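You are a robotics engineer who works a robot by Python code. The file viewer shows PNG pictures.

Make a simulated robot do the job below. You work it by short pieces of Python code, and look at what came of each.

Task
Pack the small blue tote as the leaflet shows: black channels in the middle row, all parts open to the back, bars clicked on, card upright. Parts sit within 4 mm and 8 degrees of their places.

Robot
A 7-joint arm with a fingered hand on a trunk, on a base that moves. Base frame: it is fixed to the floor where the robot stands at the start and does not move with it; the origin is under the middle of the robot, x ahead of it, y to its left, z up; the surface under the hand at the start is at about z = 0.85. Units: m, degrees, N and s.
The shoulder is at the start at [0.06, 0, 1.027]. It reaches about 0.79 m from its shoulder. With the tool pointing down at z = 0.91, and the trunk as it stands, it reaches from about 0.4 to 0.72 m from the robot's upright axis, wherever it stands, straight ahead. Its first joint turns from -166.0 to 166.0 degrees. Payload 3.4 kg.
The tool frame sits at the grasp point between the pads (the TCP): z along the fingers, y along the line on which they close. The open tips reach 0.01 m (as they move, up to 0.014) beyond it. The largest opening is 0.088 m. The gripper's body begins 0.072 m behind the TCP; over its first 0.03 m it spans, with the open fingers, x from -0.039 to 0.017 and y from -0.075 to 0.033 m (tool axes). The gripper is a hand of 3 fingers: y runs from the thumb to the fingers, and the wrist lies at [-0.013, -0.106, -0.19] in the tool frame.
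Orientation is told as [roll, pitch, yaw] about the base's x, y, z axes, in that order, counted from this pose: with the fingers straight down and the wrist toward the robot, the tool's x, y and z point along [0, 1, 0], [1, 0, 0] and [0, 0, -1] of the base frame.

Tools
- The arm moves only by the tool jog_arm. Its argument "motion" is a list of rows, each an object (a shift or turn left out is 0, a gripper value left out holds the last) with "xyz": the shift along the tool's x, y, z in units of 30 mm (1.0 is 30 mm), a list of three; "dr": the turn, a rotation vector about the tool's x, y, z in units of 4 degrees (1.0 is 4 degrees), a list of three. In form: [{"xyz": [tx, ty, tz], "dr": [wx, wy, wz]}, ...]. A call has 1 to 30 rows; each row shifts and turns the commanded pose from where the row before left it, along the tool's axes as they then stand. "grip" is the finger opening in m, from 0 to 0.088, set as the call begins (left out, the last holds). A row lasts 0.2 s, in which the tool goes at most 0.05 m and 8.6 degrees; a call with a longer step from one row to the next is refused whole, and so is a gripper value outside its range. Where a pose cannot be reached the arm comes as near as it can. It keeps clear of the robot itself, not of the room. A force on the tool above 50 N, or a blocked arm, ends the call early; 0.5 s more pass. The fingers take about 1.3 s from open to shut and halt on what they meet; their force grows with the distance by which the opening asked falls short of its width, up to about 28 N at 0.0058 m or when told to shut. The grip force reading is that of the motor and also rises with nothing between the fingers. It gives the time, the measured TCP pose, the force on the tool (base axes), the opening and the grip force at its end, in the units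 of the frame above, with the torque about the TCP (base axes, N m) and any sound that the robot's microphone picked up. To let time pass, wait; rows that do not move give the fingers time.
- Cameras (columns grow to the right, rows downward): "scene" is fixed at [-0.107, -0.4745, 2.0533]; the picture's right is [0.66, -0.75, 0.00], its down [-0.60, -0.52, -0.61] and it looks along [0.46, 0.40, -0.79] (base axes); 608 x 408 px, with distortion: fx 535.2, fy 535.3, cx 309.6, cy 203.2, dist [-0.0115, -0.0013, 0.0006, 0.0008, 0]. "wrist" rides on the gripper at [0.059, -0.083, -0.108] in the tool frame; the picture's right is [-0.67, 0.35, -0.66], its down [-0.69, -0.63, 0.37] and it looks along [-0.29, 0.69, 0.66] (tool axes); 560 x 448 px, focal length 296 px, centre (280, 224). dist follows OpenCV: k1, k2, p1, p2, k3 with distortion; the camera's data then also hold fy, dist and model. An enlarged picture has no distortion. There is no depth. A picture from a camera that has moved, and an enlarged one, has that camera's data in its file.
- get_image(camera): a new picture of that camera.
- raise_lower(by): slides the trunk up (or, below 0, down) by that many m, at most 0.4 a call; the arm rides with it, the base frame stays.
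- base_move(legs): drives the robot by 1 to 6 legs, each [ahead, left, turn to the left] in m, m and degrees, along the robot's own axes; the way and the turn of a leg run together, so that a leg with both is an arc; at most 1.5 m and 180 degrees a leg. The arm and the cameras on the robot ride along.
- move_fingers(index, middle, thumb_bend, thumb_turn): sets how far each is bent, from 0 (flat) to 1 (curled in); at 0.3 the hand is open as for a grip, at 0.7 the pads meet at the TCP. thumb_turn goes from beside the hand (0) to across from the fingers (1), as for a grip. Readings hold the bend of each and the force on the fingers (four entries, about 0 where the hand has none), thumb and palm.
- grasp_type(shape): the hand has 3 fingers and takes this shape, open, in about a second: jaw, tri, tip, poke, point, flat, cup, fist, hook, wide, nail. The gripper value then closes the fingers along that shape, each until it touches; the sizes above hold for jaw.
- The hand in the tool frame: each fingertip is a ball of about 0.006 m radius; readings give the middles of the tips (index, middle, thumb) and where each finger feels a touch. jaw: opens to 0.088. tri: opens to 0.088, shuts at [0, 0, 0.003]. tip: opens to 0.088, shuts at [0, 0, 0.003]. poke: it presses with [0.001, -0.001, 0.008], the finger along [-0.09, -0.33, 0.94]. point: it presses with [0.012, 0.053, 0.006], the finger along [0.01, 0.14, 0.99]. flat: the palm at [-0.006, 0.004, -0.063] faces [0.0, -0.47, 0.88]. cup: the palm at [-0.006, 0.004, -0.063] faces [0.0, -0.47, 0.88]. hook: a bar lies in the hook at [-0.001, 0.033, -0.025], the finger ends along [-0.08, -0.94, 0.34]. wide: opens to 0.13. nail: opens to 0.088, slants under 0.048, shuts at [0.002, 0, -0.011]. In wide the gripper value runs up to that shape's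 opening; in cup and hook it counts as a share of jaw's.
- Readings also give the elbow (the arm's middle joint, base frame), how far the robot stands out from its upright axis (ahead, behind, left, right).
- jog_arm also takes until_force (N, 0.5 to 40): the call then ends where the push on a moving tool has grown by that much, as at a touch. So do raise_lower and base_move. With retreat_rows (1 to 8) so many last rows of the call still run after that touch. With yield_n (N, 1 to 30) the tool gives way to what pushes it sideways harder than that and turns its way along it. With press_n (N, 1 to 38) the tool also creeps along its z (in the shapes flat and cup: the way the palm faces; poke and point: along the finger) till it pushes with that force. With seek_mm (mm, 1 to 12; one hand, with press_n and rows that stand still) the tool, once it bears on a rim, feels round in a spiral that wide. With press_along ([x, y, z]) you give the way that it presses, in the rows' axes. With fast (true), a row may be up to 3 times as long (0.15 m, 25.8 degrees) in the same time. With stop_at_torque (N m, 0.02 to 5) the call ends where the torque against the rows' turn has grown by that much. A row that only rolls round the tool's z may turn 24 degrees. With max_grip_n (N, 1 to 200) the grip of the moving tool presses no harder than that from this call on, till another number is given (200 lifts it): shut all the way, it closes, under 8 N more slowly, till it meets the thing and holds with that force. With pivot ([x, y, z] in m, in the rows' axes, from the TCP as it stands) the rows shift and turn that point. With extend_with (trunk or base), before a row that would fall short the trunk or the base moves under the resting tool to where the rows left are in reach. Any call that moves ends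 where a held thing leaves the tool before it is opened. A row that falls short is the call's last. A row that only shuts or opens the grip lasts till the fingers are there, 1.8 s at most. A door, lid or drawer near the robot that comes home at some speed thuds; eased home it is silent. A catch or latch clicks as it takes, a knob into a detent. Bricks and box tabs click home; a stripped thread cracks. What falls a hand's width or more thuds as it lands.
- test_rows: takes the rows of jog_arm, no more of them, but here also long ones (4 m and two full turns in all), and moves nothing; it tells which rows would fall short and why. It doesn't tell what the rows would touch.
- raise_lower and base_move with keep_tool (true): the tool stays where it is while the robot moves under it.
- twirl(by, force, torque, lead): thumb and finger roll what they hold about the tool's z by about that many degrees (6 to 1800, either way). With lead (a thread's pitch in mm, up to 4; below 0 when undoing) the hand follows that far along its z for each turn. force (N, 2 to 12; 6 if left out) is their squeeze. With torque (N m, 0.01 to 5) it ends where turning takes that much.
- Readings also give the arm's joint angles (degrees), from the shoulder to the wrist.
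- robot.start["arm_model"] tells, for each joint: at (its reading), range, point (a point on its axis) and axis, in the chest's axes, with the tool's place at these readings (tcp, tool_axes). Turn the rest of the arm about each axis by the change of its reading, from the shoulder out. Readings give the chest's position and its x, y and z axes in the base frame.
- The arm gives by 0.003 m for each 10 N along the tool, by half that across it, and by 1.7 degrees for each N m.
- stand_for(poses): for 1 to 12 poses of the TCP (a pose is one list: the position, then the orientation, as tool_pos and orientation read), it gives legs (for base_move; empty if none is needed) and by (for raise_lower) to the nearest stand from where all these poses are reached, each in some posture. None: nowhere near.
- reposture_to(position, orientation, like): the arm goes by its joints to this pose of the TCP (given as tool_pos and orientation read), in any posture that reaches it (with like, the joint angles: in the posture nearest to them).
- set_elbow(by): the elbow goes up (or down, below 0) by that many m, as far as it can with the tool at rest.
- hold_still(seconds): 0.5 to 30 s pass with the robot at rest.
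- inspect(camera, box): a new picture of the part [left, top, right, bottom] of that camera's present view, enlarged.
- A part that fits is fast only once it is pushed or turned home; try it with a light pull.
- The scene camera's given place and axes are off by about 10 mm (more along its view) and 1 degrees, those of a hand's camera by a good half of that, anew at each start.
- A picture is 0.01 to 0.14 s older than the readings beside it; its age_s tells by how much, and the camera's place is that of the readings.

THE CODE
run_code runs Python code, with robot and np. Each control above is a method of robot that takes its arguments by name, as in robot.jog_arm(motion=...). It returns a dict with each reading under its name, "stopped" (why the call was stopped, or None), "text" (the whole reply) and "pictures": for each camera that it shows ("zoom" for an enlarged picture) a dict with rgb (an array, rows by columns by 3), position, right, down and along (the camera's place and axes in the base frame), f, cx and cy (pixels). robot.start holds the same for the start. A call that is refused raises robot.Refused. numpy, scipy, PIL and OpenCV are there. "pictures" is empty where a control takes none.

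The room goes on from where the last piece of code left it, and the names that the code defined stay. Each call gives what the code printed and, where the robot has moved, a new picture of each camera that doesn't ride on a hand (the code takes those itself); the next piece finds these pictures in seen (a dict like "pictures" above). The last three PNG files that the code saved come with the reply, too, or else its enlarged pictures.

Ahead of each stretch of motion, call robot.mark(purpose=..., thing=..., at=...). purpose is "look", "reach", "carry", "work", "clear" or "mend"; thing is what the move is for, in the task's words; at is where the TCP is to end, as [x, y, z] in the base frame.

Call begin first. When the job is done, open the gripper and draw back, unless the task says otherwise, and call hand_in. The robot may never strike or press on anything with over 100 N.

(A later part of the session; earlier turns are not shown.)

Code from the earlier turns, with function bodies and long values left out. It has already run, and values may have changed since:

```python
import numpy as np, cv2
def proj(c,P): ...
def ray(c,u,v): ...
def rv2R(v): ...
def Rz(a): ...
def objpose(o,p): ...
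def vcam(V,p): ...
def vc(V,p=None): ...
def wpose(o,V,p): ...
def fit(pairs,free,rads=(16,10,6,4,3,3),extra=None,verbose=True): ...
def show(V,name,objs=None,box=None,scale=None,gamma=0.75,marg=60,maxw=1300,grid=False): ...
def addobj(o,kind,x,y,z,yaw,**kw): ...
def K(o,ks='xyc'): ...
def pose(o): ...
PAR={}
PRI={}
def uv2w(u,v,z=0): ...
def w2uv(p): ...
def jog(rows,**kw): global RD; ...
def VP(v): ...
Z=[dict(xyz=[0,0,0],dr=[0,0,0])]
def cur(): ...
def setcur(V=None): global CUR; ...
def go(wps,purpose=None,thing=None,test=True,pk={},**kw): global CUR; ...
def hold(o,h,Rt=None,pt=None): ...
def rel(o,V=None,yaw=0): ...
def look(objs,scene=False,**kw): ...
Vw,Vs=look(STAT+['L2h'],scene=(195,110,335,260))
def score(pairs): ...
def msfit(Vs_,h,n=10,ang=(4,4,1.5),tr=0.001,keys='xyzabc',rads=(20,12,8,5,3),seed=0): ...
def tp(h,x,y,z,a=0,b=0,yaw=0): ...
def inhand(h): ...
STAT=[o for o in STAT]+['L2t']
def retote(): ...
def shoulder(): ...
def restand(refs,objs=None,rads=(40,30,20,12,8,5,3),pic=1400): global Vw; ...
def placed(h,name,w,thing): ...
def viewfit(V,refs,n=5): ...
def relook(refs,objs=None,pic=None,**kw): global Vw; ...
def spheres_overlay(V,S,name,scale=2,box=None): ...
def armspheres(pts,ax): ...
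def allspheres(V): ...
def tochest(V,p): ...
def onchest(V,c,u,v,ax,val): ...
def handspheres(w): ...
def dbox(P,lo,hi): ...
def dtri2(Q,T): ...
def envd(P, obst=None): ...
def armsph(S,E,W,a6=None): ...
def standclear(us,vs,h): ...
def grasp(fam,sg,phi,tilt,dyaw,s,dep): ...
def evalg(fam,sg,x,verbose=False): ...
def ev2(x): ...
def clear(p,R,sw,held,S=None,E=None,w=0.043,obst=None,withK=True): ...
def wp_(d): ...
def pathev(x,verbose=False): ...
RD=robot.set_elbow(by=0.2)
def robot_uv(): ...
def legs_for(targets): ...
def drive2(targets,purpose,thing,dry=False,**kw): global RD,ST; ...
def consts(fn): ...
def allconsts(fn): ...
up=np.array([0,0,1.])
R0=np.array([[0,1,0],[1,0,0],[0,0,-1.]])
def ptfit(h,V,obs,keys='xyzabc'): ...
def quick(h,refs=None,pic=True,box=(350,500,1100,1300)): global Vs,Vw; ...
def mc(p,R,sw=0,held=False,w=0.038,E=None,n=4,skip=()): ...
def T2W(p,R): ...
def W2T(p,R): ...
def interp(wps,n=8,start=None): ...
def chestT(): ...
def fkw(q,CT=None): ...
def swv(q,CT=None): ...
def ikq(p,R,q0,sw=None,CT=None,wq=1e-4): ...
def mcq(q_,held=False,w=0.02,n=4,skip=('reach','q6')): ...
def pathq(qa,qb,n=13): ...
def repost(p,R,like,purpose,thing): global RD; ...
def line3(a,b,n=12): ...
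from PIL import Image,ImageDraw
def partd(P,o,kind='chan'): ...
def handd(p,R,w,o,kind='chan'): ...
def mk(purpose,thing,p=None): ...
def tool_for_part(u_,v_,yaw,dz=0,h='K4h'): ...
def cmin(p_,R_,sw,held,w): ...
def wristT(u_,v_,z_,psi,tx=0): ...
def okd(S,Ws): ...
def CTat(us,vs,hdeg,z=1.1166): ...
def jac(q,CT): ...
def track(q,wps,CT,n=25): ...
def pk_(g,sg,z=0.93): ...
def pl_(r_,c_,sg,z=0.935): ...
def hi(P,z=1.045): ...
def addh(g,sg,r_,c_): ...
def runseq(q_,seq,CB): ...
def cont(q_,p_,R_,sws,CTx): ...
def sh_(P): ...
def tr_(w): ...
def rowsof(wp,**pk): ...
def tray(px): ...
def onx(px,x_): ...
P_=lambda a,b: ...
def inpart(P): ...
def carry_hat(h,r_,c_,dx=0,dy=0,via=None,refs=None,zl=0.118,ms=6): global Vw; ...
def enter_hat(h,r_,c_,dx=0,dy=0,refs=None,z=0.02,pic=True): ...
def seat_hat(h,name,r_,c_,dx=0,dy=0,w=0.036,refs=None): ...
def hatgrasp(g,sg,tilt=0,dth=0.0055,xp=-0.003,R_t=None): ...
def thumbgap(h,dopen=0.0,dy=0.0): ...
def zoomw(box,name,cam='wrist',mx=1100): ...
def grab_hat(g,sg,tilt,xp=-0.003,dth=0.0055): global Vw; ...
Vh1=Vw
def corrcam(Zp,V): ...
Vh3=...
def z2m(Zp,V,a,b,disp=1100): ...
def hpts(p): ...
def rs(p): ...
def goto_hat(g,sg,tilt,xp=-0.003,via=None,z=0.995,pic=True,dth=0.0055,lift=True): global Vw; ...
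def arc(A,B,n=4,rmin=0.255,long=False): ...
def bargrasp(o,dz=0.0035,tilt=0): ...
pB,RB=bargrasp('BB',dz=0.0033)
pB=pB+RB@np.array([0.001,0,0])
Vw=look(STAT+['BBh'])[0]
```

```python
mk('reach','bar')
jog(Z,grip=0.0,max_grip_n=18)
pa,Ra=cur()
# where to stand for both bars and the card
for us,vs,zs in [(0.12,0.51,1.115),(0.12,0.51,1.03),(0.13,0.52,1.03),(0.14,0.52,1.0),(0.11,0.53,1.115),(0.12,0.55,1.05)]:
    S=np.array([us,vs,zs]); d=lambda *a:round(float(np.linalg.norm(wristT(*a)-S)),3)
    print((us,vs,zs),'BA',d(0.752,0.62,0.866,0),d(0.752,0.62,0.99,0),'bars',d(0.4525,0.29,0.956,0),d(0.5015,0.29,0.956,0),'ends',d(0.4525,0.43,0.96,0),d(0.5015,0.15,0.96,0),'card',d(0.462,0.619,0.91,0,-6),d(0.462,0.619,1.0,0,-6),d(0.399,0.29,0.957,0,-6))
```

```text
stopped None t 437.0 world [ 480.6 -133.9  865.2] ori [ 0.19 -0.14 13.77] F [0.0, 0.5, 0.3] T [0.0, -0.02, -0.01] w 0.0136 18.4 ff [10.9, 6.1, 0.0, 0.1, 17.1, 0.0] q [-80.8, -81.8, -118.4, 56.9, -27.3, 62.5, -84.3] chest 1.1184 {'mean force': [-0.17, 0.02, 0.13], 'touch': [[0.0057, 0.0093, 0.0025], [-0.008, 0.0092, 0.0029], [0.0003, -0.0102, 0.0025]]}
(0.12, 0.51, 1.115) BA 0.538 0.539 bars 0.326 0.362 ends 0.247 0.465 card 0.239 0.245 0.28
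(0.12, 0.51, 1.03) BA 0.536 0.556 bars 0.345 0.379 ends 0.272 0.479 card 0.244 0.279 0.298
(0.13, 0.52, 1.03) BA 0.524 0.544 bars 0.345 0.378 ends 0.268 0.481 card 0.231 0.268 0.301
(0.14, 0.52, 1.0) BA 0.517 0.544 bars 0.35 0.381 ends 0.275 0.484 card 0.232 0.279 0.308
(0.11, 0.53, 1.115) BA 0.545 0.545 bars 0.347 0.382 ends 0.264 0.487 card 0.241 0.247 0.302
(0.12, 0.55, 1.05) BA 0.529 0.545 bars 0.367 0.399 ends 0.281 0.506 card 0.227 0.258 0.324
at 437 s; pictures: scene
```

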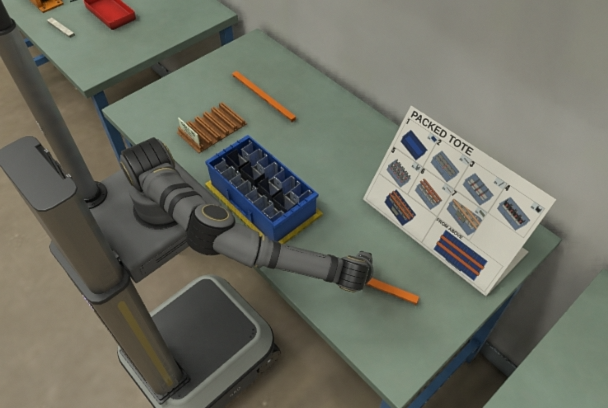

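```python
E_=np.array([0.11,0.495]); S0=shoulder()
shv=uv2w(*S0)-uv2w(E_[0],E_[1],S0[2])
ptE,RtE=tp('BBh',-0.0245,0,0.135)
w_=[(pa+0.02*up,Ra),(pa+0.10*up,Ra),(ptE+shv,RtE)]
print(w2uv(ptE+shv),tr_(w_+[(ptE+shv-0.04*up,RtE)]))
go(w_,'carry','bar',pk=dict(v=0.03,w=5,acc=0.008,rnd=0.04,vend=0.003))
Vw=look(STAT+['BBh'])[0]
msfit([Vw],'BBh',n=8,ang=(2,4,2),tr=0.001,quiet=False); print(inhand('BBh'),'sw',swv(np.array(RD['joint angles'])))
show(Vw,'a1.png',box=(0,0,1680,1344),maxw=1100)
```

```text
[0.5735 0.1757 0.9918] every row is in reach
stopped None t 441.0 world [590.3 106.1 992.6] ori [ 0.23 -0.17 -6.72] F [0.0, 0.4, -0.7] T [-0.01, -0.03, -0.01] w 0.0126 18.2 ff [12.4, 4.3, 0.0, 0.0, 16.6, 0.0] q [-67.1, -29.5, -102.0, 124.9, -12.0, 19.7, -33.4] chest 1.1167 {'touch': [[0.0031, 0.0088, 0.0031], [-0.0083, 0.0077, 0.0039], [0.0025, -0.0115, 0.0024]]}
  rows 17 miss [-0.46  2.25  0.74] [ 0.02 -0.03  0.52]
msfit BBh [(3, 88), (7, 112), (3, 110), (6, 86), (14, 125), (83, 136), (84, 136), (105, 161)]
(array([ 61.11, 100.11, 165.48]), array([32.23, -1.46, 15.37])) sw -0.5140873163049271
at 441 s; pictures: scene, a1.png
```

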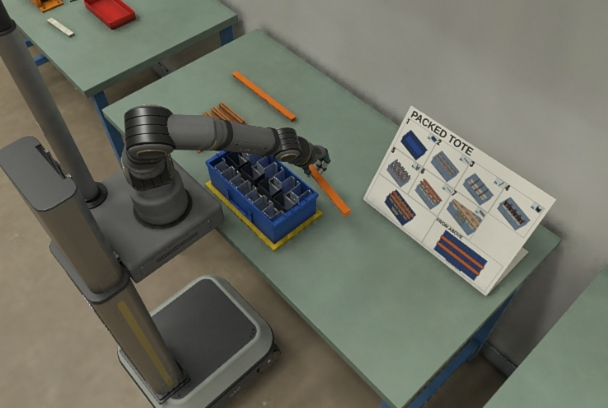

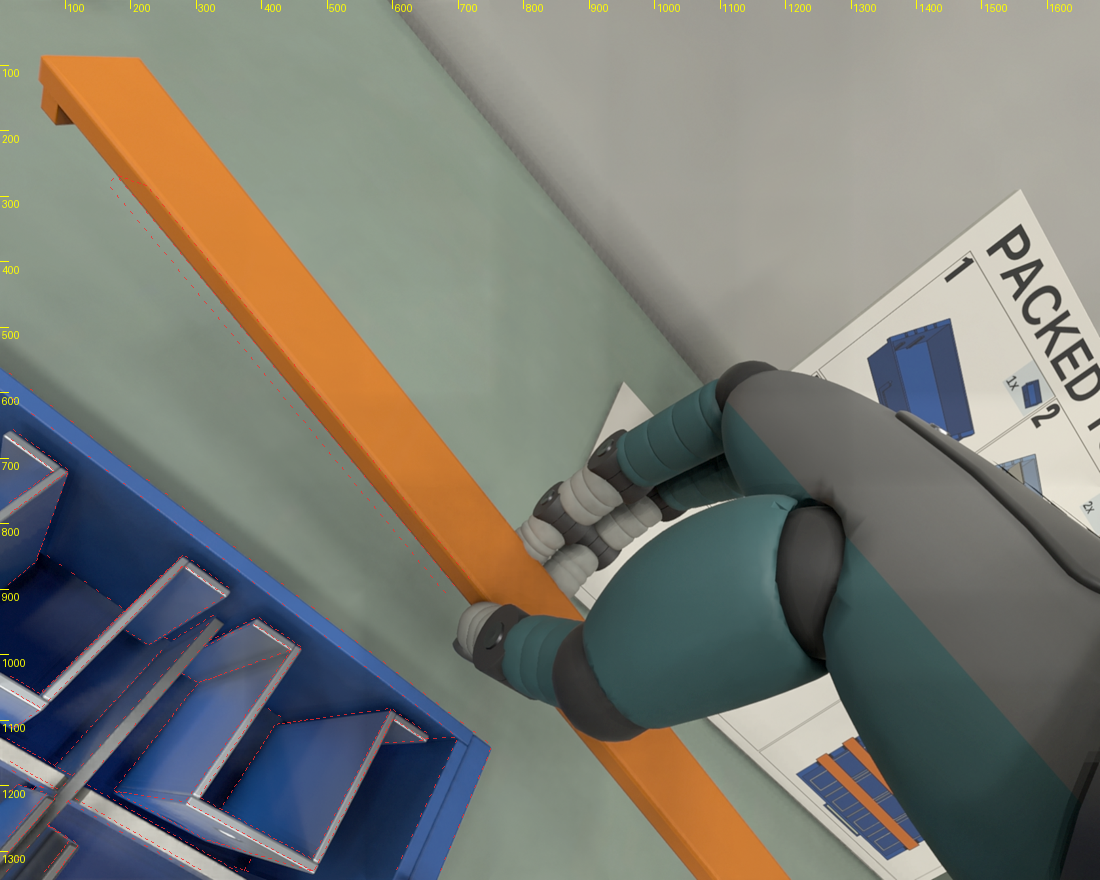

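```python
def setinhand(h,kind,pos,yaw,a=0,b=0):
    R_=R0.T@Rz(np.radians(yaw))@rv2R(np.radians([a,b,0]))
    addobj(h,kind,pos[0]/1000,pos[1]/1000,pos[2]/1000,0,held=True,R0=R_)
best=None
for yw in (-16,-13,-10):
    setinhand('BBh','bar',[-2,-1,6.5],yw)
    ptfit('BBh',Vw,[((-0.0099,0.1532,0.0065),(61,85.5)),((0.0099,0.1532,0.0065),(211,88.6))],keys='xac')
    fit([(Vw,'BBh')],K('BBh','xyzabc'),rads=(20,12,8,5,3,3),verbose=False); print(inhand('BBh'),score([(Vw,'BBh')]))
show(Vw,'a1.png',objs=['BBh'],box=(0,0,1400,1344),maxw=1100)
zoomw((5,15,75,85),'a2.png',mx=800);
```

```text
res [ 1.1  0.9 -1.1 -1.1]
(array([-1.47, -1.57,  7.2 ]), array([ 0.97, -1.36, 11.55])) (np.float64(106.06936224557043), 119)
res [ 1.1  0.9 -1.1 -1.1]
(array([-1.47, -1.57,  7.2 ]), array([ 0.97, -1.36, 11.55])) (np.float64(106.08236126361479), 119)
res [ 1.1  0.9 -1.1 -1.2]
(array([-1.47, -1.57,  7.2 ]), array([ 0.97, -1.36, 11.55])) (np.float64(106.07566442709319), 119)
at 441 s; pictures: a1.png, a2.png
```

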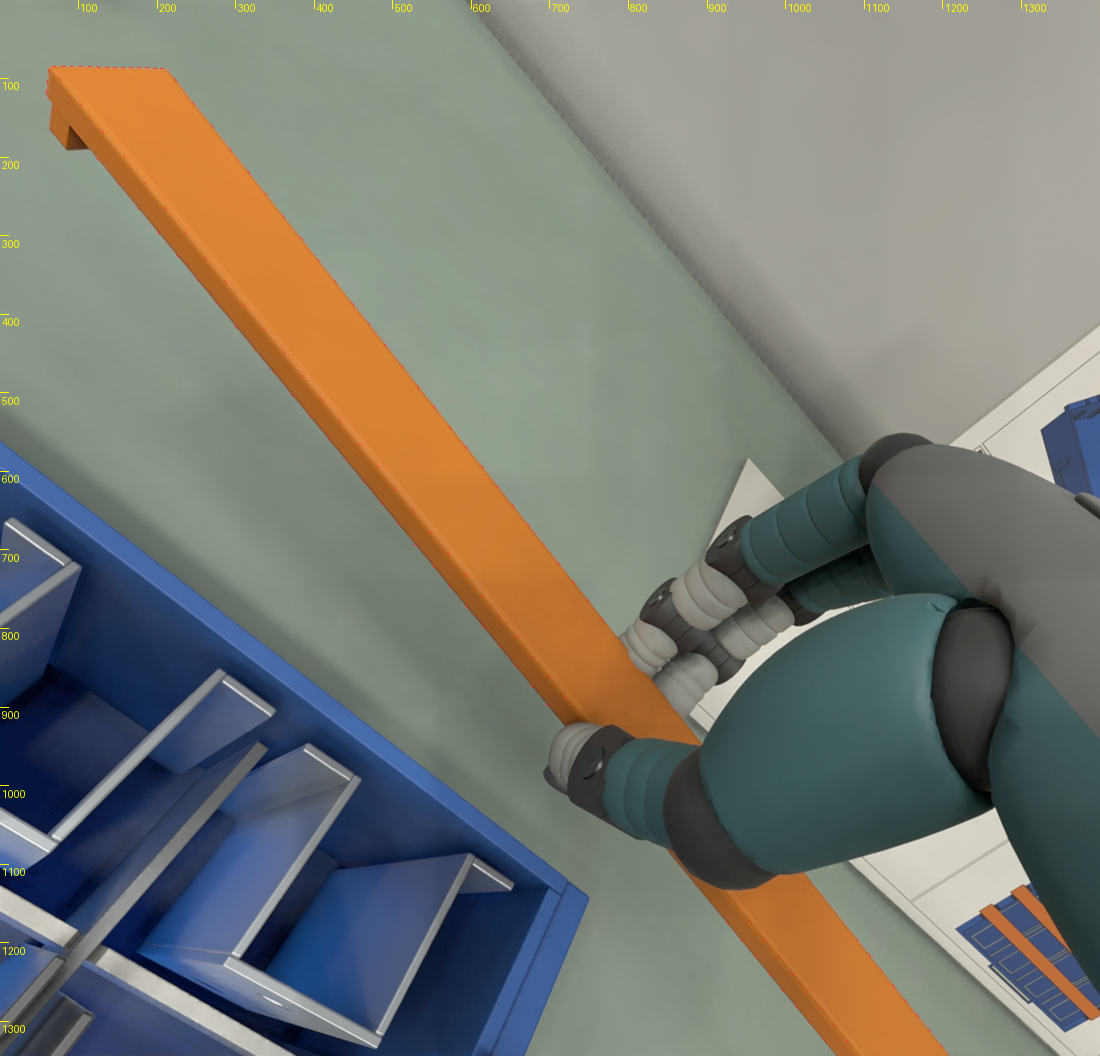

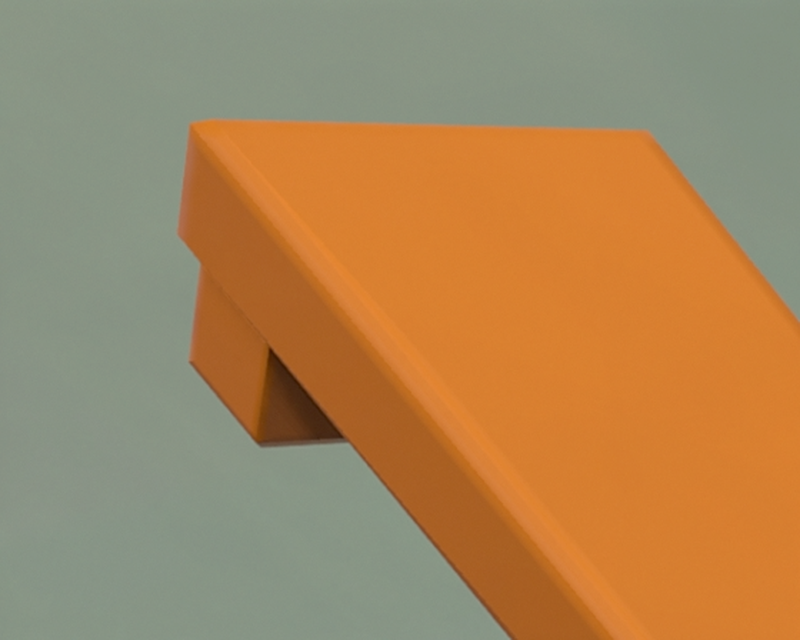

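```python
Zb=zoomw((5,15,75,85),'a2.png',mx=800); Vbar=Vw
def backp(V,px,R_,t_,ax,val):
    c=vc(V); d=ray(c,*px); d=d[1] if isinstance(d,tuple) else d
    o_=R_.T@(np.array(c['position'])-t_); d=R_.T@d; return (o_+d*(val-o_[ax])/d[ax])*1000
Rb,tb=wpose('BBh',Vw,PAR)
for xs in (-0.0099,-0.0089,-0.0079):
    print(xs,[backp(Vw,z2m(Zb,Vw,*a,disp=800),Rb,tb,0,xs).round(1) for a in [(190,362),(259,444),(178,235),(190,123)]])
def tote_rect(V,name,z,xr,yr,s=12):
    Rt_,tt_=objpose('tote',PAR); c=vc(V)
    X,Y=np.meshgrid(np.arange(xr[0],xr[1],1/s),np.arange(yr[1],yr[0],-1/s))
    P=np.c_[X.ravel(),Y.ravel(),np.full(X.size,z)]/1000@Rt_.T+tt_
    uv=proj(c,P)[:,:2].astype(np.float32)
    im=cv2.remap(c['rgb'],uv[:,0].reshape(X.shape),uv[:,1].reshape(X.shape),cv2.INTER_CUBIC)
    im=Image.fromarray((255*(im/255.)**0.7).astype(np.uint8)); d_=ImageDraw.Draw(im)
    for xx in range(int(np.ceil(xr[0]/5))*5,int(xr[1]),5):
        d_.line([((xx-xr[0])*s,0),((xx-xr[0])*s,10)],fill='yellow'); d_.text(((xx-xr[0])*s+2,10),str(xx),fill='yellow')
    for yy in range(int(np.ceil(yr[0]/5))*5,int(yr[1]),5):
        d_.line([(0,(yr[1]-yy)*s),(10,(yr[1]-yy)*s)],fill='yellow'); d_.text((12,(yr[1]-yy)*s-5),str(yy),fill='yellow')
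    print(name,'cam in tote',(Rt_.T@(np.array(c['position'])-tt_)*1000).round(0))
    im.save(name); return im
tote_rect(Vh3,'a1.png',99.5,(-75,55),(-160,-125),s=10); tote_rect(Vh1,'a3.png',99.5,(-65,65),(-160,-125),s=10);
```

```text
-0.0099 [array([ -9.9, 151.8,  -5.7]), array([ -9.9, 147.3,  -5.6]), array([ -9.9, 153.3,   0.1]), array([ -9.9, 153.3,   6.3])]
-0.0089 [array([ -8.9, 153.2,  -7.3]), array([ -8.9, 148.6,  -7.2]), array([ -8.9, 154.7,  -1.4]), array([ -8.9, 154.7,   4.8])]
-0.0079 [array([ -7.9, 154.5,  -8.9]), array([ -7.9, 149.9,  -8.8]), array([ -7.9, 156. ,  -2.9]), array([ -7.9, 156. ,   3.4])]
a1.png cam in tote [-118. -149.  210.]
a3.png cam in tote [-118. -137.  311.]
at 441 s; pictures: a2.png, a1.png, a3.png
```

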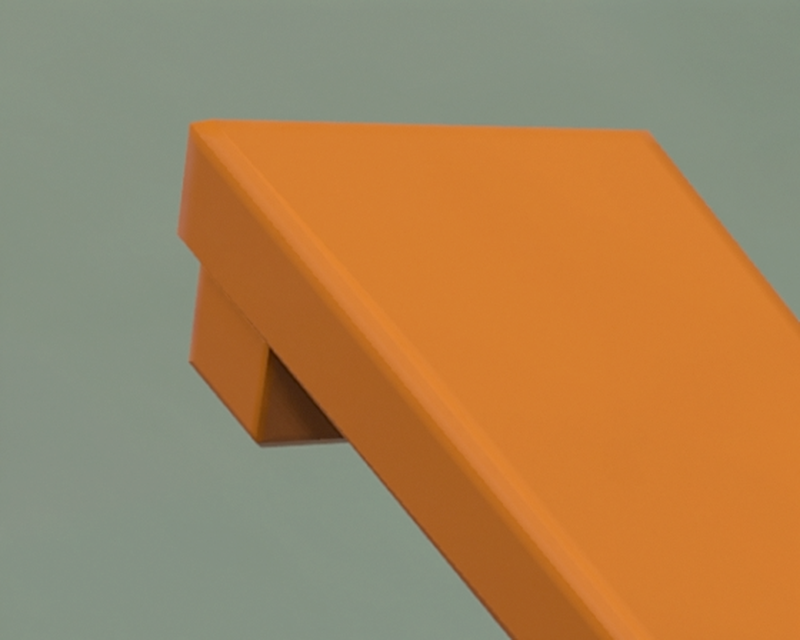

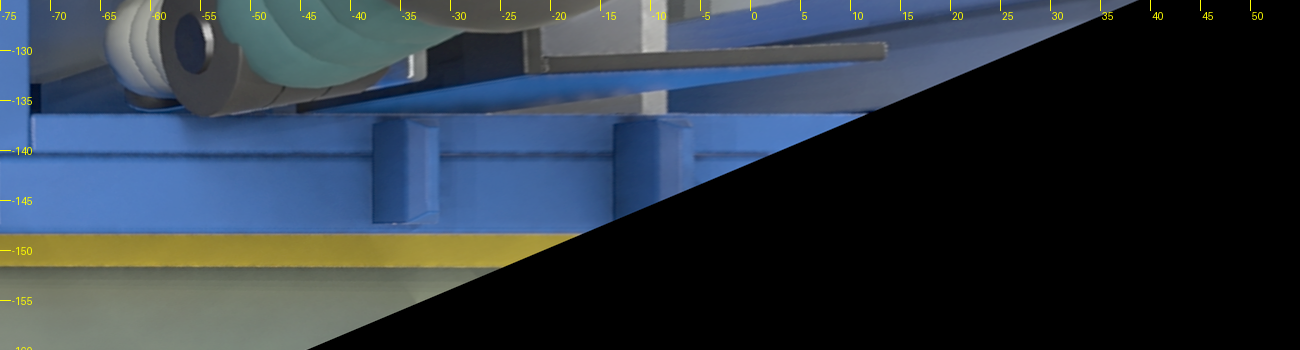

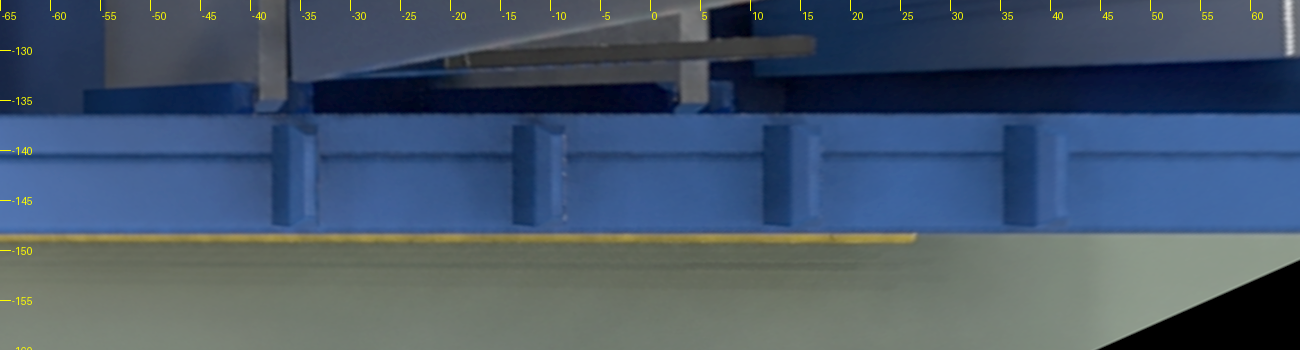

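```python
PAR['BA.z']=0.0075
hE=0.0
drive2([(E_-0.0606*np.array([1,0]),hE)],'carry','bar')
Vw=look(STAT+['BBh'])[0]
fit([(Vw,'BBh')],K('BBh','c'),rads=(60,40,20,12,8,5),verbose=False)
fit([(Vw,'BBh')],K('BBh','xyzabc'),rads=(8,5,3,3),verbose=False); print(inhand('BBh'),score([(Vw,'BBh')]))
restand(['tote','G4t','G2t','G7t','G6t','K2t','K1t','G1t','K4t'],objs=STAT+['BBh'],pic=1200)
print(shoulder(),rel('BBh',Vw))
```

```text
[[-0.1179, 0.1176, -0.75]] [58, 70, 82, 94, 106, 118, 130, 142, 154, 166]
tool ends at [0.4522 0.2873 0.9918]
stopped None t 442.8 world [482.5 235.6 992.9] ori [ 0.14 -0.2  -7.91] F [0.1, 0.1, 0.0] T [0.01, 0.0, -0.02] w 0.0128 18.4 ff [11.0, 7.1, 0.1, 0.0, 18.1, 0.1] q [-67.0, -29.1, -102.0, 125.2, -11.8, 19.3, -33.0] chest 1.117 {'touch': [[0.0056, 0.0079, 0.0027], [-0.0094, 0.0084, 0.0032], [-0.0012, -0.0114, 0.0017]]}
shoulder [0.1089 0.4978 1.1171] 0.12450111232800781
(array([-2.89,  3.62, 16.88]), array([ 0.51, -9.64, 14.65])) (np.float64(4.25180904918571), 116)
stand [1.25, -1.11, np.float64(0.03), 1.04] view corr [0.0, -0.0, -0.37, 0.12, 0.45, 0.01] [('tote', 157, 199), ('G4t', 66, 97), ('G2t', 48, 100), ('G7t', 96, 152), ('G6t', 128, 178), ('K2t', 4, 108), ('K1t', 7, 78), ('G1t', 10, 23), ('K4t', 4, 7)]
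[0.109  0.4976 1.1171] (array([-23.58,   0.14, 125.49]), array([ -9.49,   0.42, -15.48]))
at 443 s; pictures: scene, a1.png
```

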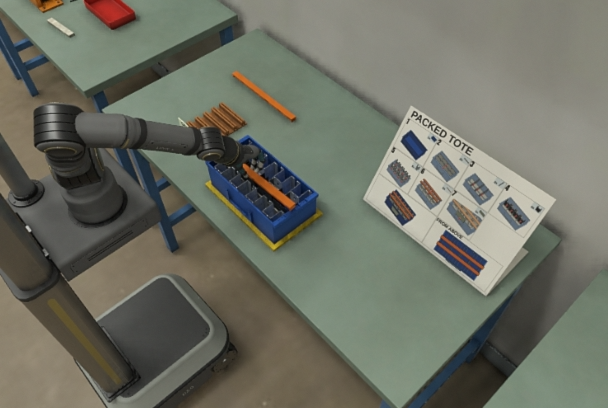

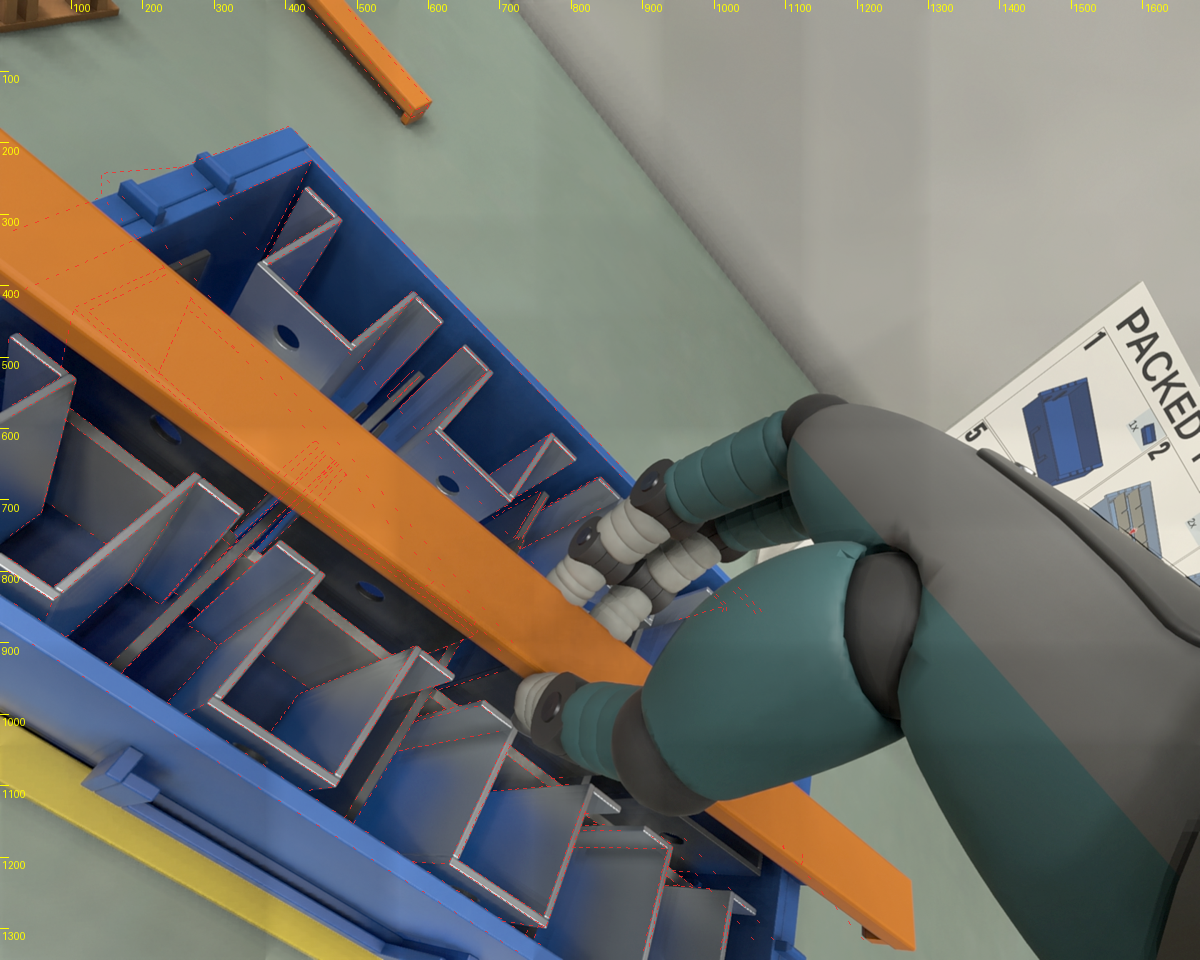

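```python
def orange(rgb):
    a=rgb.astype(float); return (a[...,0]>1.35*a[...,1])&(a[...,1]>1.3*a[...,2])&(a[...,0]>70)
def barsil(h,V,sc=4):
    R_,t_=wpose(h,V,PAR); c=vc(V); L_,W_,T_=PAR['bL']/2,PAR['bW']/2,PAR['bt']
    P=np.array([(a*W_,b*L_,z) for a in (-1,1) for b in (-1,1) for z in (0,T_)])@R_.T+t_
    m=np.zeros((c['rgb'].shape[0]//sc,c['rgb'].shape[1]//sc),np.uint8)
    cv2.fillConvexPoly(m,cv2.convexHull((proj(c,P)[:,:2]/sc).astype(np.int32)),1); return m>0
def barfit(h,V,x0=None,verbose=True):
    m=orange(vc(V)['rgb'])[::4,::4][:336,:420]; x0=inhand(h)[0] if x0 is None else x0
    x0=[np.clip(x0[0],-6,3),-1.3,6.8]; best=None
    for yw in np.arange(-20,20.1,1.0):
        for a in (-4,0,4):
            setinhand(h,'bar',x0,yw,a); s=barsil(h,V); sc_=(s&m).sum()-0.15*(s&~m).sum()
            if best is None or sc_>best[0]: best=(sc_,yw,a)
    setinhand(h,'bar',x0,best[1],best[2])
    for k,sg in zip('xyzabc',(0.003,0.001,0.001,0.05,0.03,0.1)): PRI[h+'.'+k]=(PAR[h+'.'+k],sg)
    fit([(V,h)],K(h,'ac'),rads=(30,20,12),verbose=False)
    fit([(V,h)],K(h,'xyzabc'),rads=(12,8,5,3,3),verbose=False)
    if verbose: print('bar',best[1:],inhand(h),score([(V,h)]))
print(PRI['tote.x'],PRI.get('BBh.x'))
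barfit('BBh',Vw,x0=[-1.5])
viewfit(Vw,['tote','G4t','G2t','G7t','G6t']); print(rel('BBh',Vw))
show(Vw,'a1.png',objs=['BBh','tote'],box=(0,0,1400,1344),maxw=1100)
```

```text
(0.5093773687981549, 0.0006) None
bar (np.float64(4.0), 0) (array([-2.65, -1.73,  6.42]), array([ 1.06,  1.29, -4.68])) (np.float64(78.41511694379976), 98)
(array([-28.94,   0.41, 135.92]), array([1.44, 0.88, 3.87]))
at 443 s; pictures: a1.png
```

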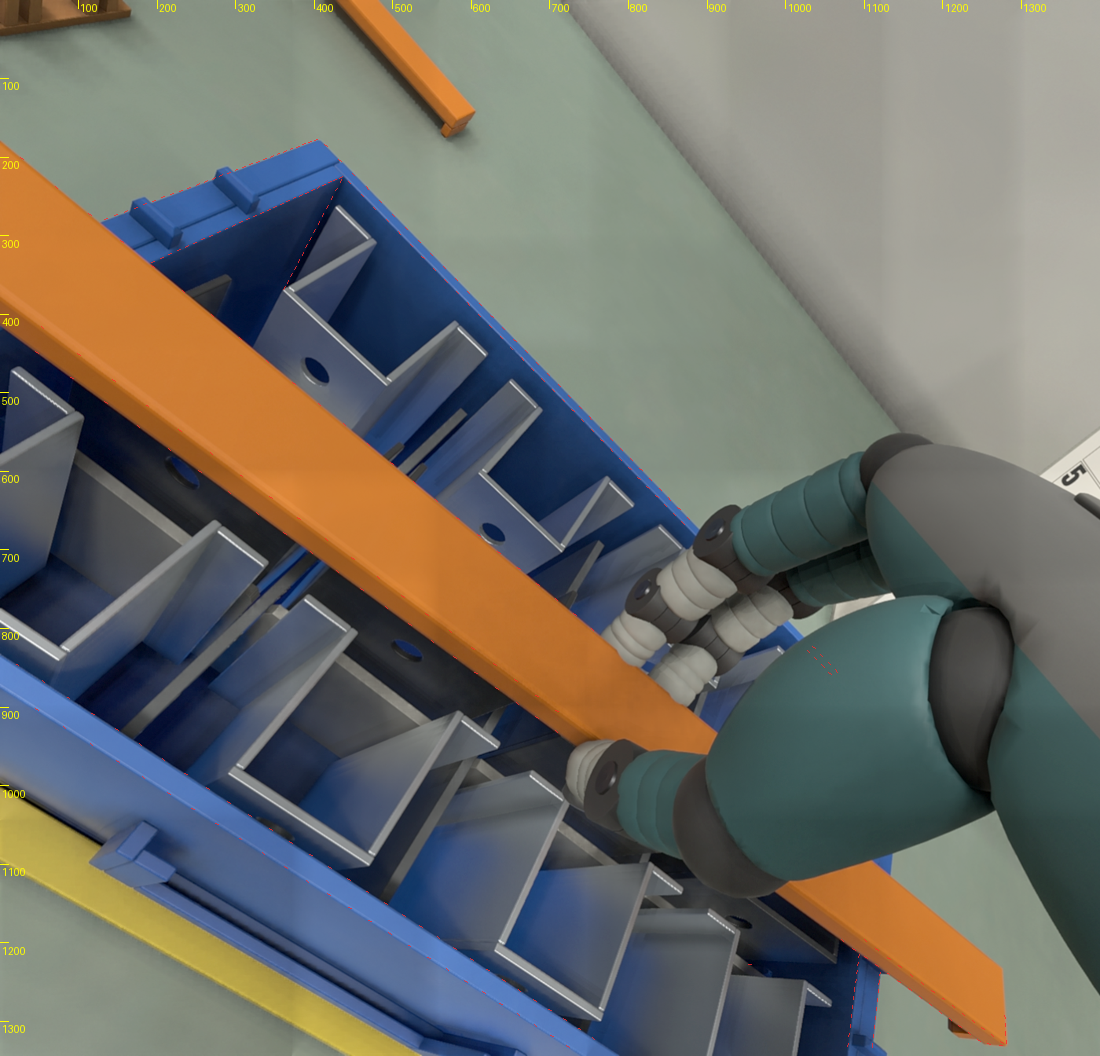

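```python
BREF=['tote','G4t','G2t','G7t','G6t','G3t','G8t']
def barcheck(h,pic=True,scene=False):
    global Vw
    Vw=look(STAT+[h])[0]
    old=pose('tote').copy()
    barfit(h,Vw)
    viewfit(Vw,BREF); setcur(Vw)
    R_,t_=wpose(h,Vw,PAR); Rt_,tt_=objpose('tote',PAR)
    e=[(Rt_.T@(t_+R_@np.array([0,s_*0.1486,0])-tt_)*1000).round(1) for s_ in (1,-1)]
    print('corr',[round(PAR[k]*1000,1) for k in VP(Vw['id'])],'tote',np.round(score([(Vw,'tote')])),'| bar',*rel(h,Vw),'left hook',e[0],'right hook',e[1])
    if pic: show(Vw,'a1.png',objs=[h,'tote'],box=(0,0,1400,1344),maxw=900)
    return e
setcur(Vw)
go([tp('BBh',-0.0245,0,0.116)],'carry','bar',pk=dict(v=0.004,w=0.8,acc=0.002,vend=0.0015),grip=0.0,max_grip_n=8)
barcheck('BBh')
```

```text
stopped None t 445.3 world [487.5 234.5 973.8] ori [ -1.07  -1.2  -11.53] F [0.3, -0.3, -0.3] T [-0.01, 0.01, -0.01] w 0.0138 8.1 ff [5.1, 2.9, 0.0, 0.1, 7.9, 0.0] q [-72.8, -26.7, -108.2, 127.6, -12.1, 11.9, -29.3] chest 1.1171 {'touch': [[0.0037, 0.009, 0.0034], [-0.0088, 0.0078, 0.0033], [0.0002, -0.0122, 0.0034]]}
  rows 7 miss [0.35 0.1  1.21] [ 0.14 -0.12  0.22]
bar (np.float64(-1.0), 0) (array([-3.57, -2.09,  6.85]), array([0.32, 1.02, 0.94])) (np.float64(85.80441706665262), 103)
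corr [-0.1, -0.4, 1.3, -0.3, -0.3, -0.3] tote [157. 181.] | bar [-24.64  -1.12 118.12] [-0.1  -0.91 -5.41] left hook [-10.6 146.8 118. ] right hook [ -38.7 -149.1  118.3]
at 445 s; pictures: scene, a1.png
```

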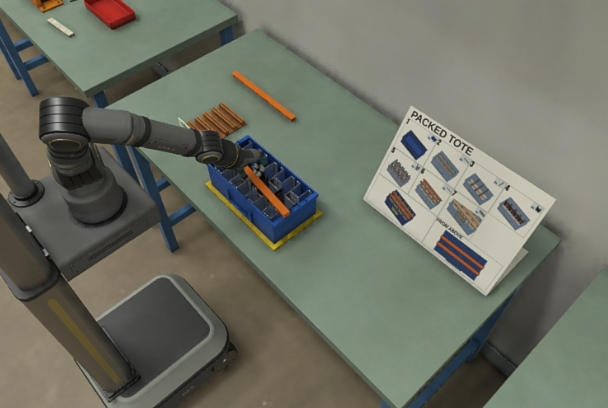

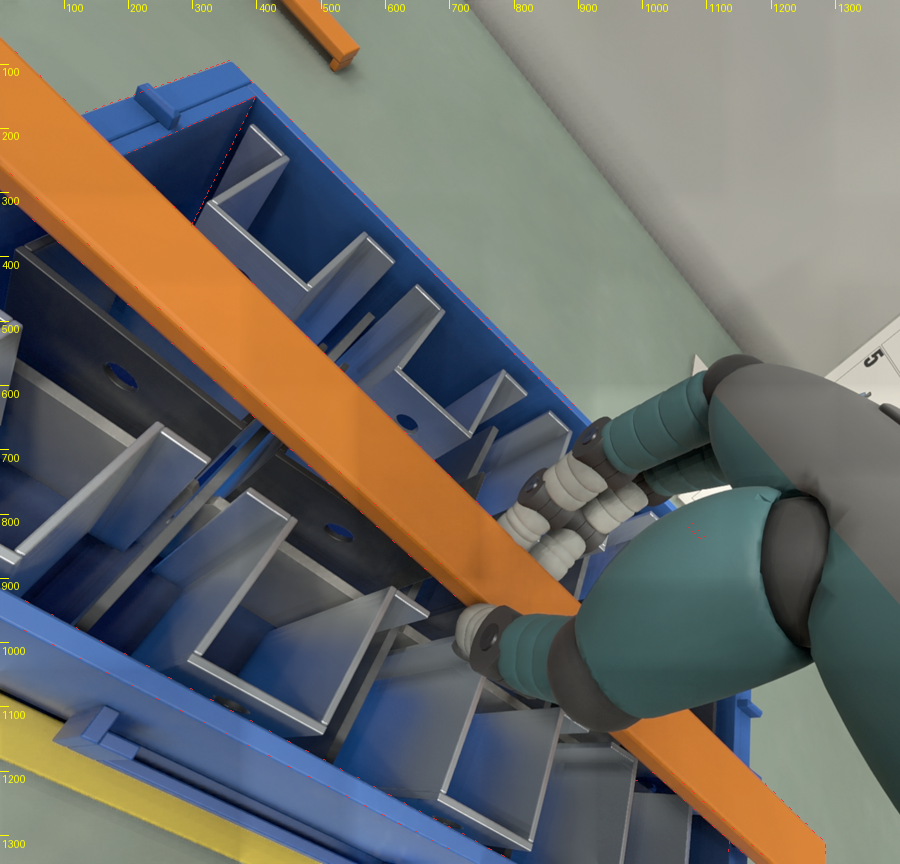

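```python
go([tp('BBh',-0.0245,0,0.114)],'carry','bar',pk=dict(v=0.003,w=1.0,acc=0.002,vend=0.0015))
barcheck('BBh')
zoomw((235,160,325,235),'a2.png',cam='scene');
```

```text
stopped None t 446.9 world [486.1 233.9 969.5] ori [-0.99 -0.18 -6.35] F [0.3, -0.3, -0.1] T [-0.01, -0.04, -0.01] w 0.0138 7.7 ff [5.1, 2.9, 0.0, 0.0, 7.8, 0.0] q [-73.1, -30.9, -108.4, 125.6, -14.8, 15.4, -33.4] chest 1.117 {'touch': [[0.0035, 0.0088, 0.0028], [-0.0088, 0.008, 0.0033], [-0.0003, -0.0122, 0.0028]]}
  rows 7 miss [-1.41 -1.58 -1.49] [ 0.03  0.13 -0.21]
bar (np.float64(-1.0), 0) (array([-4.18, -2.07,  6.91]), array([0.39, 1.14, 0.88])) (np.float64(87.25733082006552), 103)
corr [0.4, 0.8, 1.0, -0.7, -0.2, -0.3] tote [160. 184.] | bar [-25.35  -1.54 113.43] [ 0.1   0.19 -0.16] left hook [-24.9 147.1 113.7] right hook [ -25.8 -150.1  113.2]
at 447 s; pictures: scene, a1.png, a2.png
```

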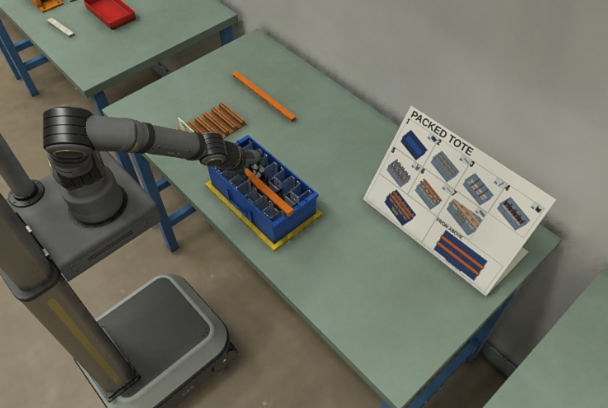

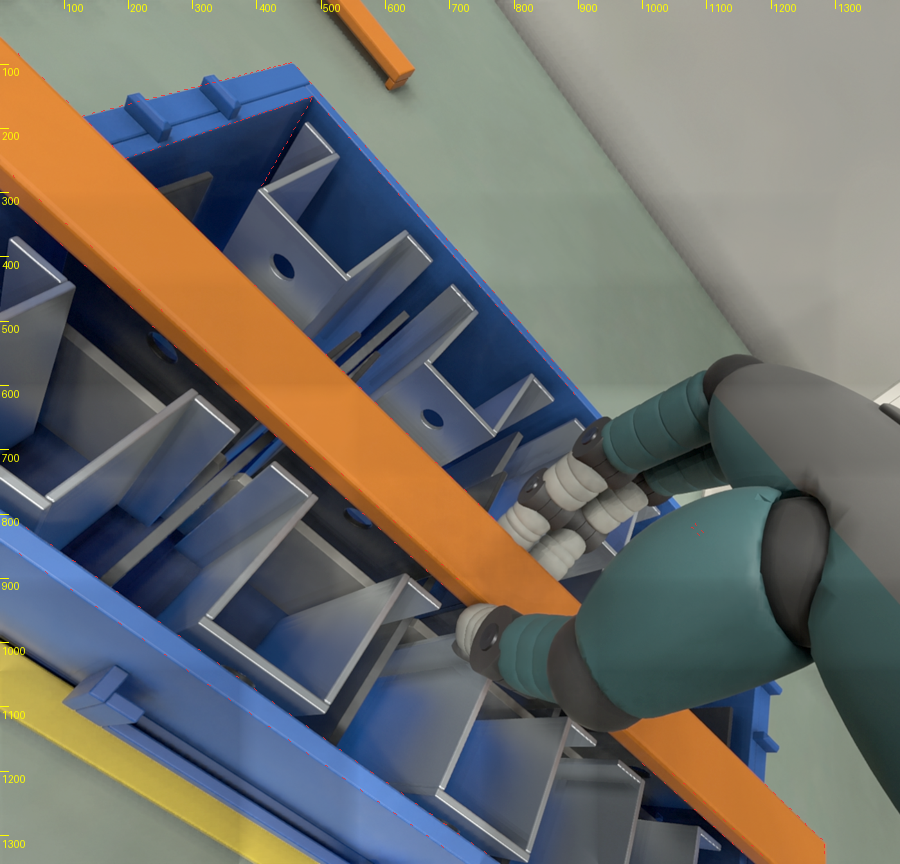

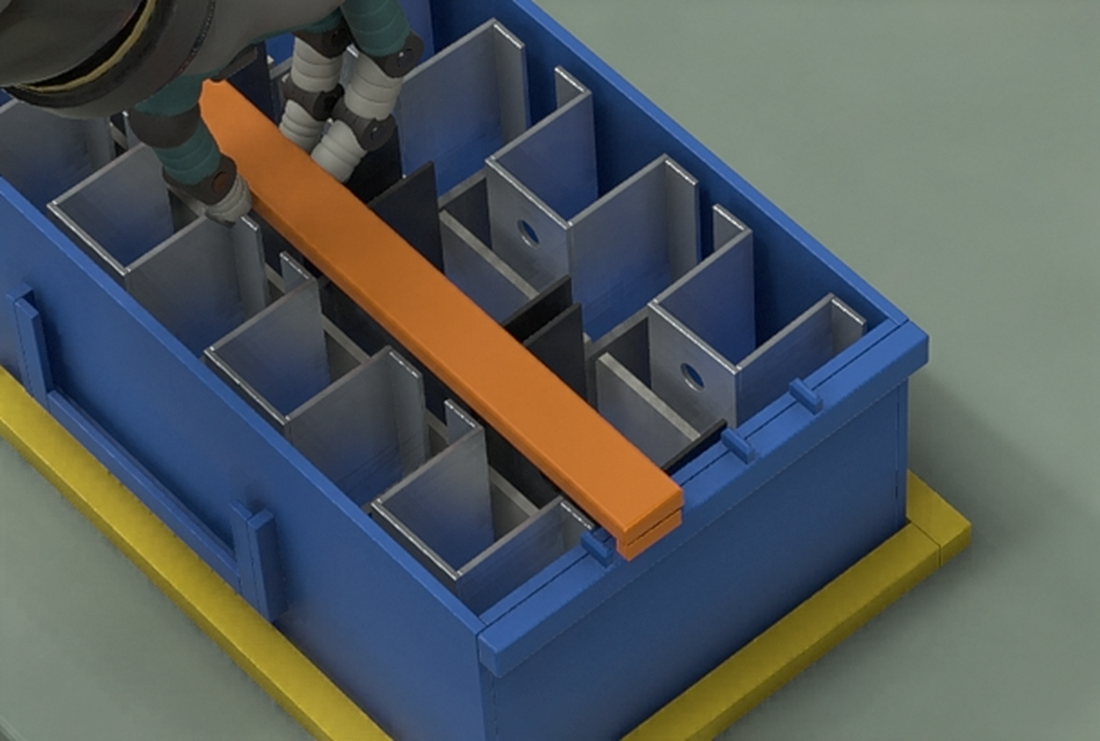

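```python
def barcheck2(h,box=(235,160,325,235),pic=True,refit=True):
    global Vw,Vs
    Vw,Vs=look(STAT+[h],scene=box)
    if refit: barfit(h,Vw,verbose=False)
    viewfit(Vw,BREF)
    sp=VP(Vs['id']); print('scene score',np.round(score([(Vs,'tote')])),np.round(score([(Vs,h)])))
    return Vw,Vs
Vw,Vs=barcheck2('BBh')
print({k:(v if not hasattr(v,'shape') else v.shape) for k,v in Vs.items() if k not in('objs',)}); print([ (k,PRI.get(k)) for k in VP(Vs['id'])])
show(Vs,'a1.png',objs=['BBh','tote'],maxw=1200)
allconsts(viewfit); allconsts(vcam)
```

```text
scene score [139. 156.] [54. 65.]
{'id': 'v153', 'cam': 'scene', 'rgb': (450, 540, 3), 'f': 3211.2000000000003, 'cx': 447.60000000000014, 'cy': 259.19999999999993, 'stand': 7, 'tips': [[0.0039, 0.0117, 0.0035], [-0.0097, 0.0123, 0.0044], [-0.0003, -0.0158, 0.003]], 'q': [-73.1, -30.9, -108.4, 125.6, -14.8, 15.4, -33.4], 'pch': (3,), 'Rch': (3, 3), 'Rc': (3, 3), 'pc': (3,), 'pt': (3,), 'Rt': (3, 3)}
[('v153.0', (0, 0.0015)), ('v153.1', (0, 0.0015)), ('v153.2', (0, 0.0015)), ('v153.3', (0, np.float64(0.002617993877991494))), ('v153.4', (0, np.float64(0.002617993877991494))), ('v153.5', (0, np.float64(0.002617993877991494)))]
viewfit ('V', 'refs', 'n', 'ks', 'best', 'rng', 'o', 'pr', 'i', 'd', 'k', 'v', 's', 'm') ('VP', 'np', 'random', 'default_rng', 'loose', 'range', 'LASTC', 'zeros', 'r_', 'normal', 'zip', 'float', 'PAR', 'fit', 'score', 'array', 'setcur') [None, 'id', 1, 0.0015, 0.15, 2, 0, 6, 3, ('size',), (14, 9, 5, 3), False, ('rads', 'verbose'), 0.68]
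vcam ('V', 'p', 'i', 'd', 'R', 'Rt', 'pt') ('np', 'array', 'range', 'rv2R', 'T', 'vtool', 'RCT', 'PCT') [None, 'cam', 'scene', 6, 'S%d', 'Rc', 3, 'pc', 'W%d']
at 447 s; pictures: a1.png
```

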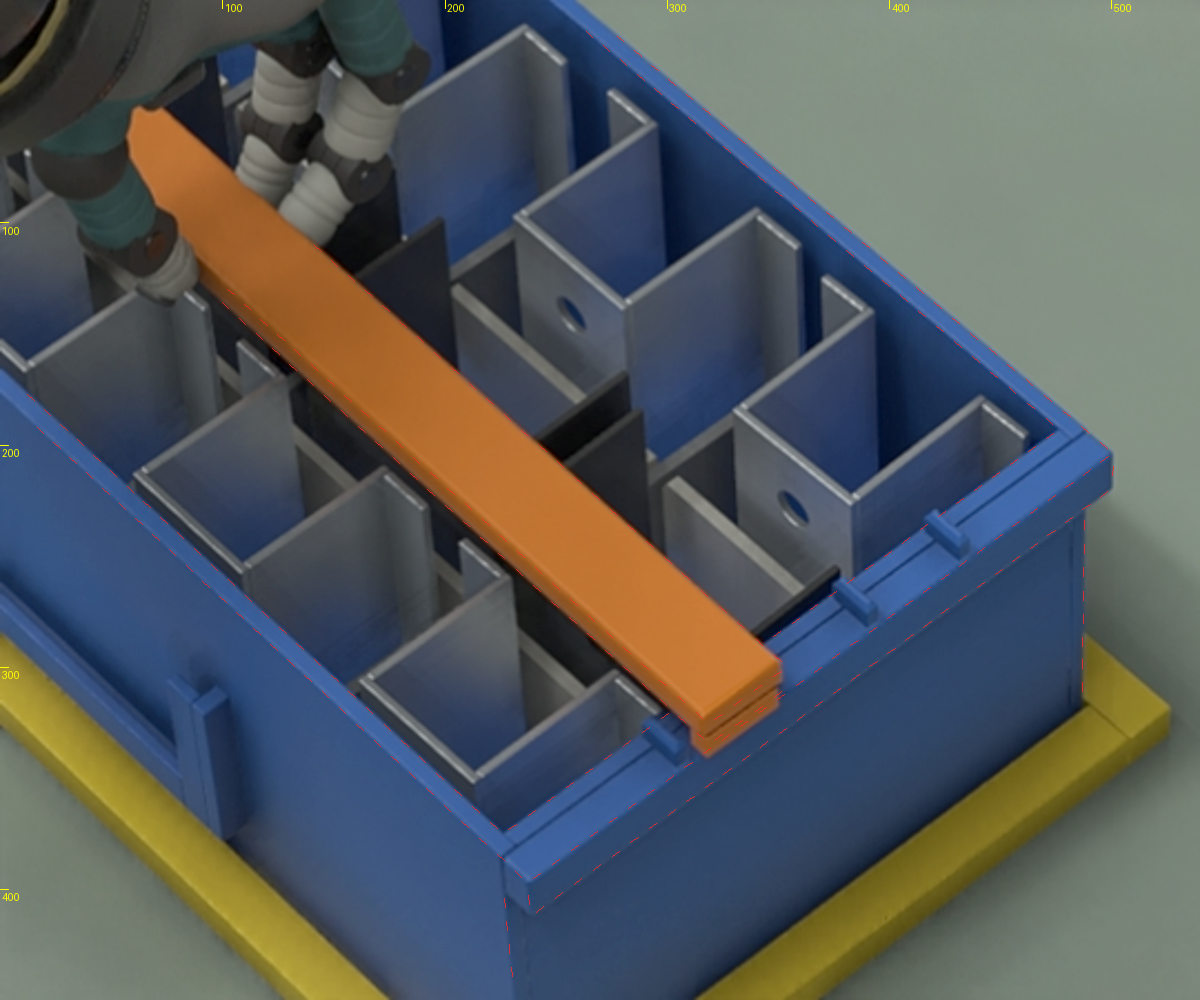

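```python
def ends(h):
    R_,t_=wpose(h,Vw,PAR); Rt_,tt_=objpose('tote',PAR)
    e=[(Rt_.T@(t_+R_@np.array([0,s_*0.1486,0])-tt_)*1000).round(1) for s_ in (1,-1)]
    print('bar',*rel(h,Vw),'left hook',e[0],'right hook',e[1],'in hand',*inhand(h)); return e
def barcheck2(h,box=(235,160,325,235),pic=True,refit=True):
    global Vw,Vs
    Vw,Vs=look(STAT+[h],scene=box)
    if refit: barfit(h,Vw,verbose=False)
    old=pose('tote').copy()
    for k,sg in (('x',0.0006),('y',0.0006),('c',0.003)): PRI['tote.'+k]=(PAR['tote.'+k],sg)
    fit([(Vs,'tote')],K('tote'),rads=(5,3,3),verbose=False); retote()
    if np.abs(pose('tote')-old).max()>0.15: print('tote moved',(pose('tote')-old).round(2))
    viewfit(Vw,BREF)
    fit([(Vw,h),(Vs,h)]+[(Vw,o) for o in BREF],VP(Vw['id'])+K(h,'xyzabc'),rads=(6,4,3,3),verbose=False); setcur(Vw)
    print('scores',np.round(score([(Vs,'tote')])),np.round(score([(Vs,h)])),np.round(score([(Vw,h)])),np.round(score([(Vw,'tote')])))
    e=ends(h)
    if pic: show(Vs,'a2.png',objs=[h],box=(200,200,450,400),maxw=800); show(Vw,'a1.png',objs=[h,'tote'],box=(0,0,1400,1344),maxw=900)
    return e
barcheck2('BBh',pic=False);
```

```text
scores [141. 153.] [59. 65.] [ 87. 103.] [159. 184.]
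bar [-25.28  -2.97 113.3 ] [ 0.27  0.34 -0.05] left hook [-25.2 145.6 114. ] right hook [ -25.4 -151.6  112.6] in hand [-5.61 -2.01  7.07] [0.54 1.32 0.76]
at 447 s; pictures: 3991_zoom.png, 3993_zoom.png, 3994_zoom.png
```

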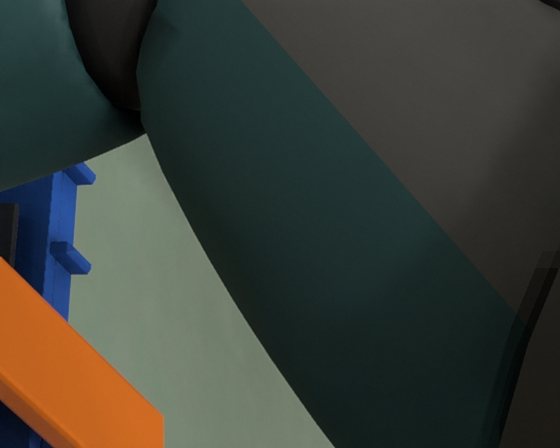

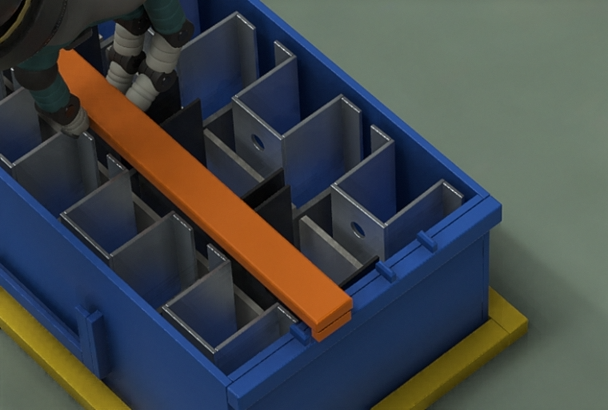

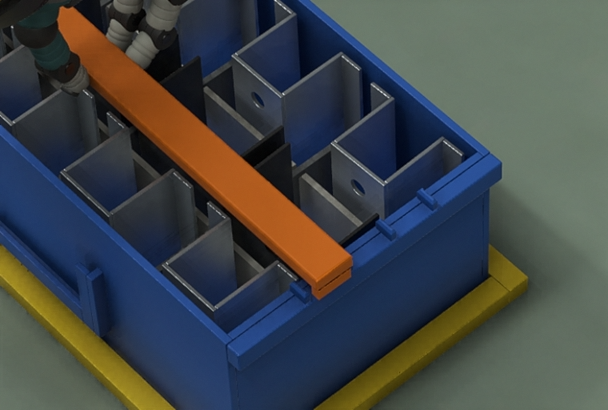

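```python
Vw0,Vs0=Vw,Vs
_,VsA=look(STAT+['BBh'],scene=(220,60,310,130))
print(PAR['bL'],PAR['bW'],pose('BA'))
oL=PAR['bL']; PRI['bL']=(oL,0.003)
fit([(VsA,'BA')],K('BA')+['bL'],rads=(6,4,3,3),verbose=False); print(PAR['bL'],pose('BA'),score([(VsA,'BA')]))
LA=PAR['bL']; PAR['bL']=oL
show(VsA,'a1.png',objs=['BA'],maxw=1300)
```

```text
0.306411179173527 0.019791924358664066 [822.97 522.53   7.5    0.     0.    -7.14]
0.30668628140402204 [824.49 524.15   7.5    0.     0.    -7.2 ] (np.float64(100.25443985385735), 102)
at 447 s; pictures: a1.png
```

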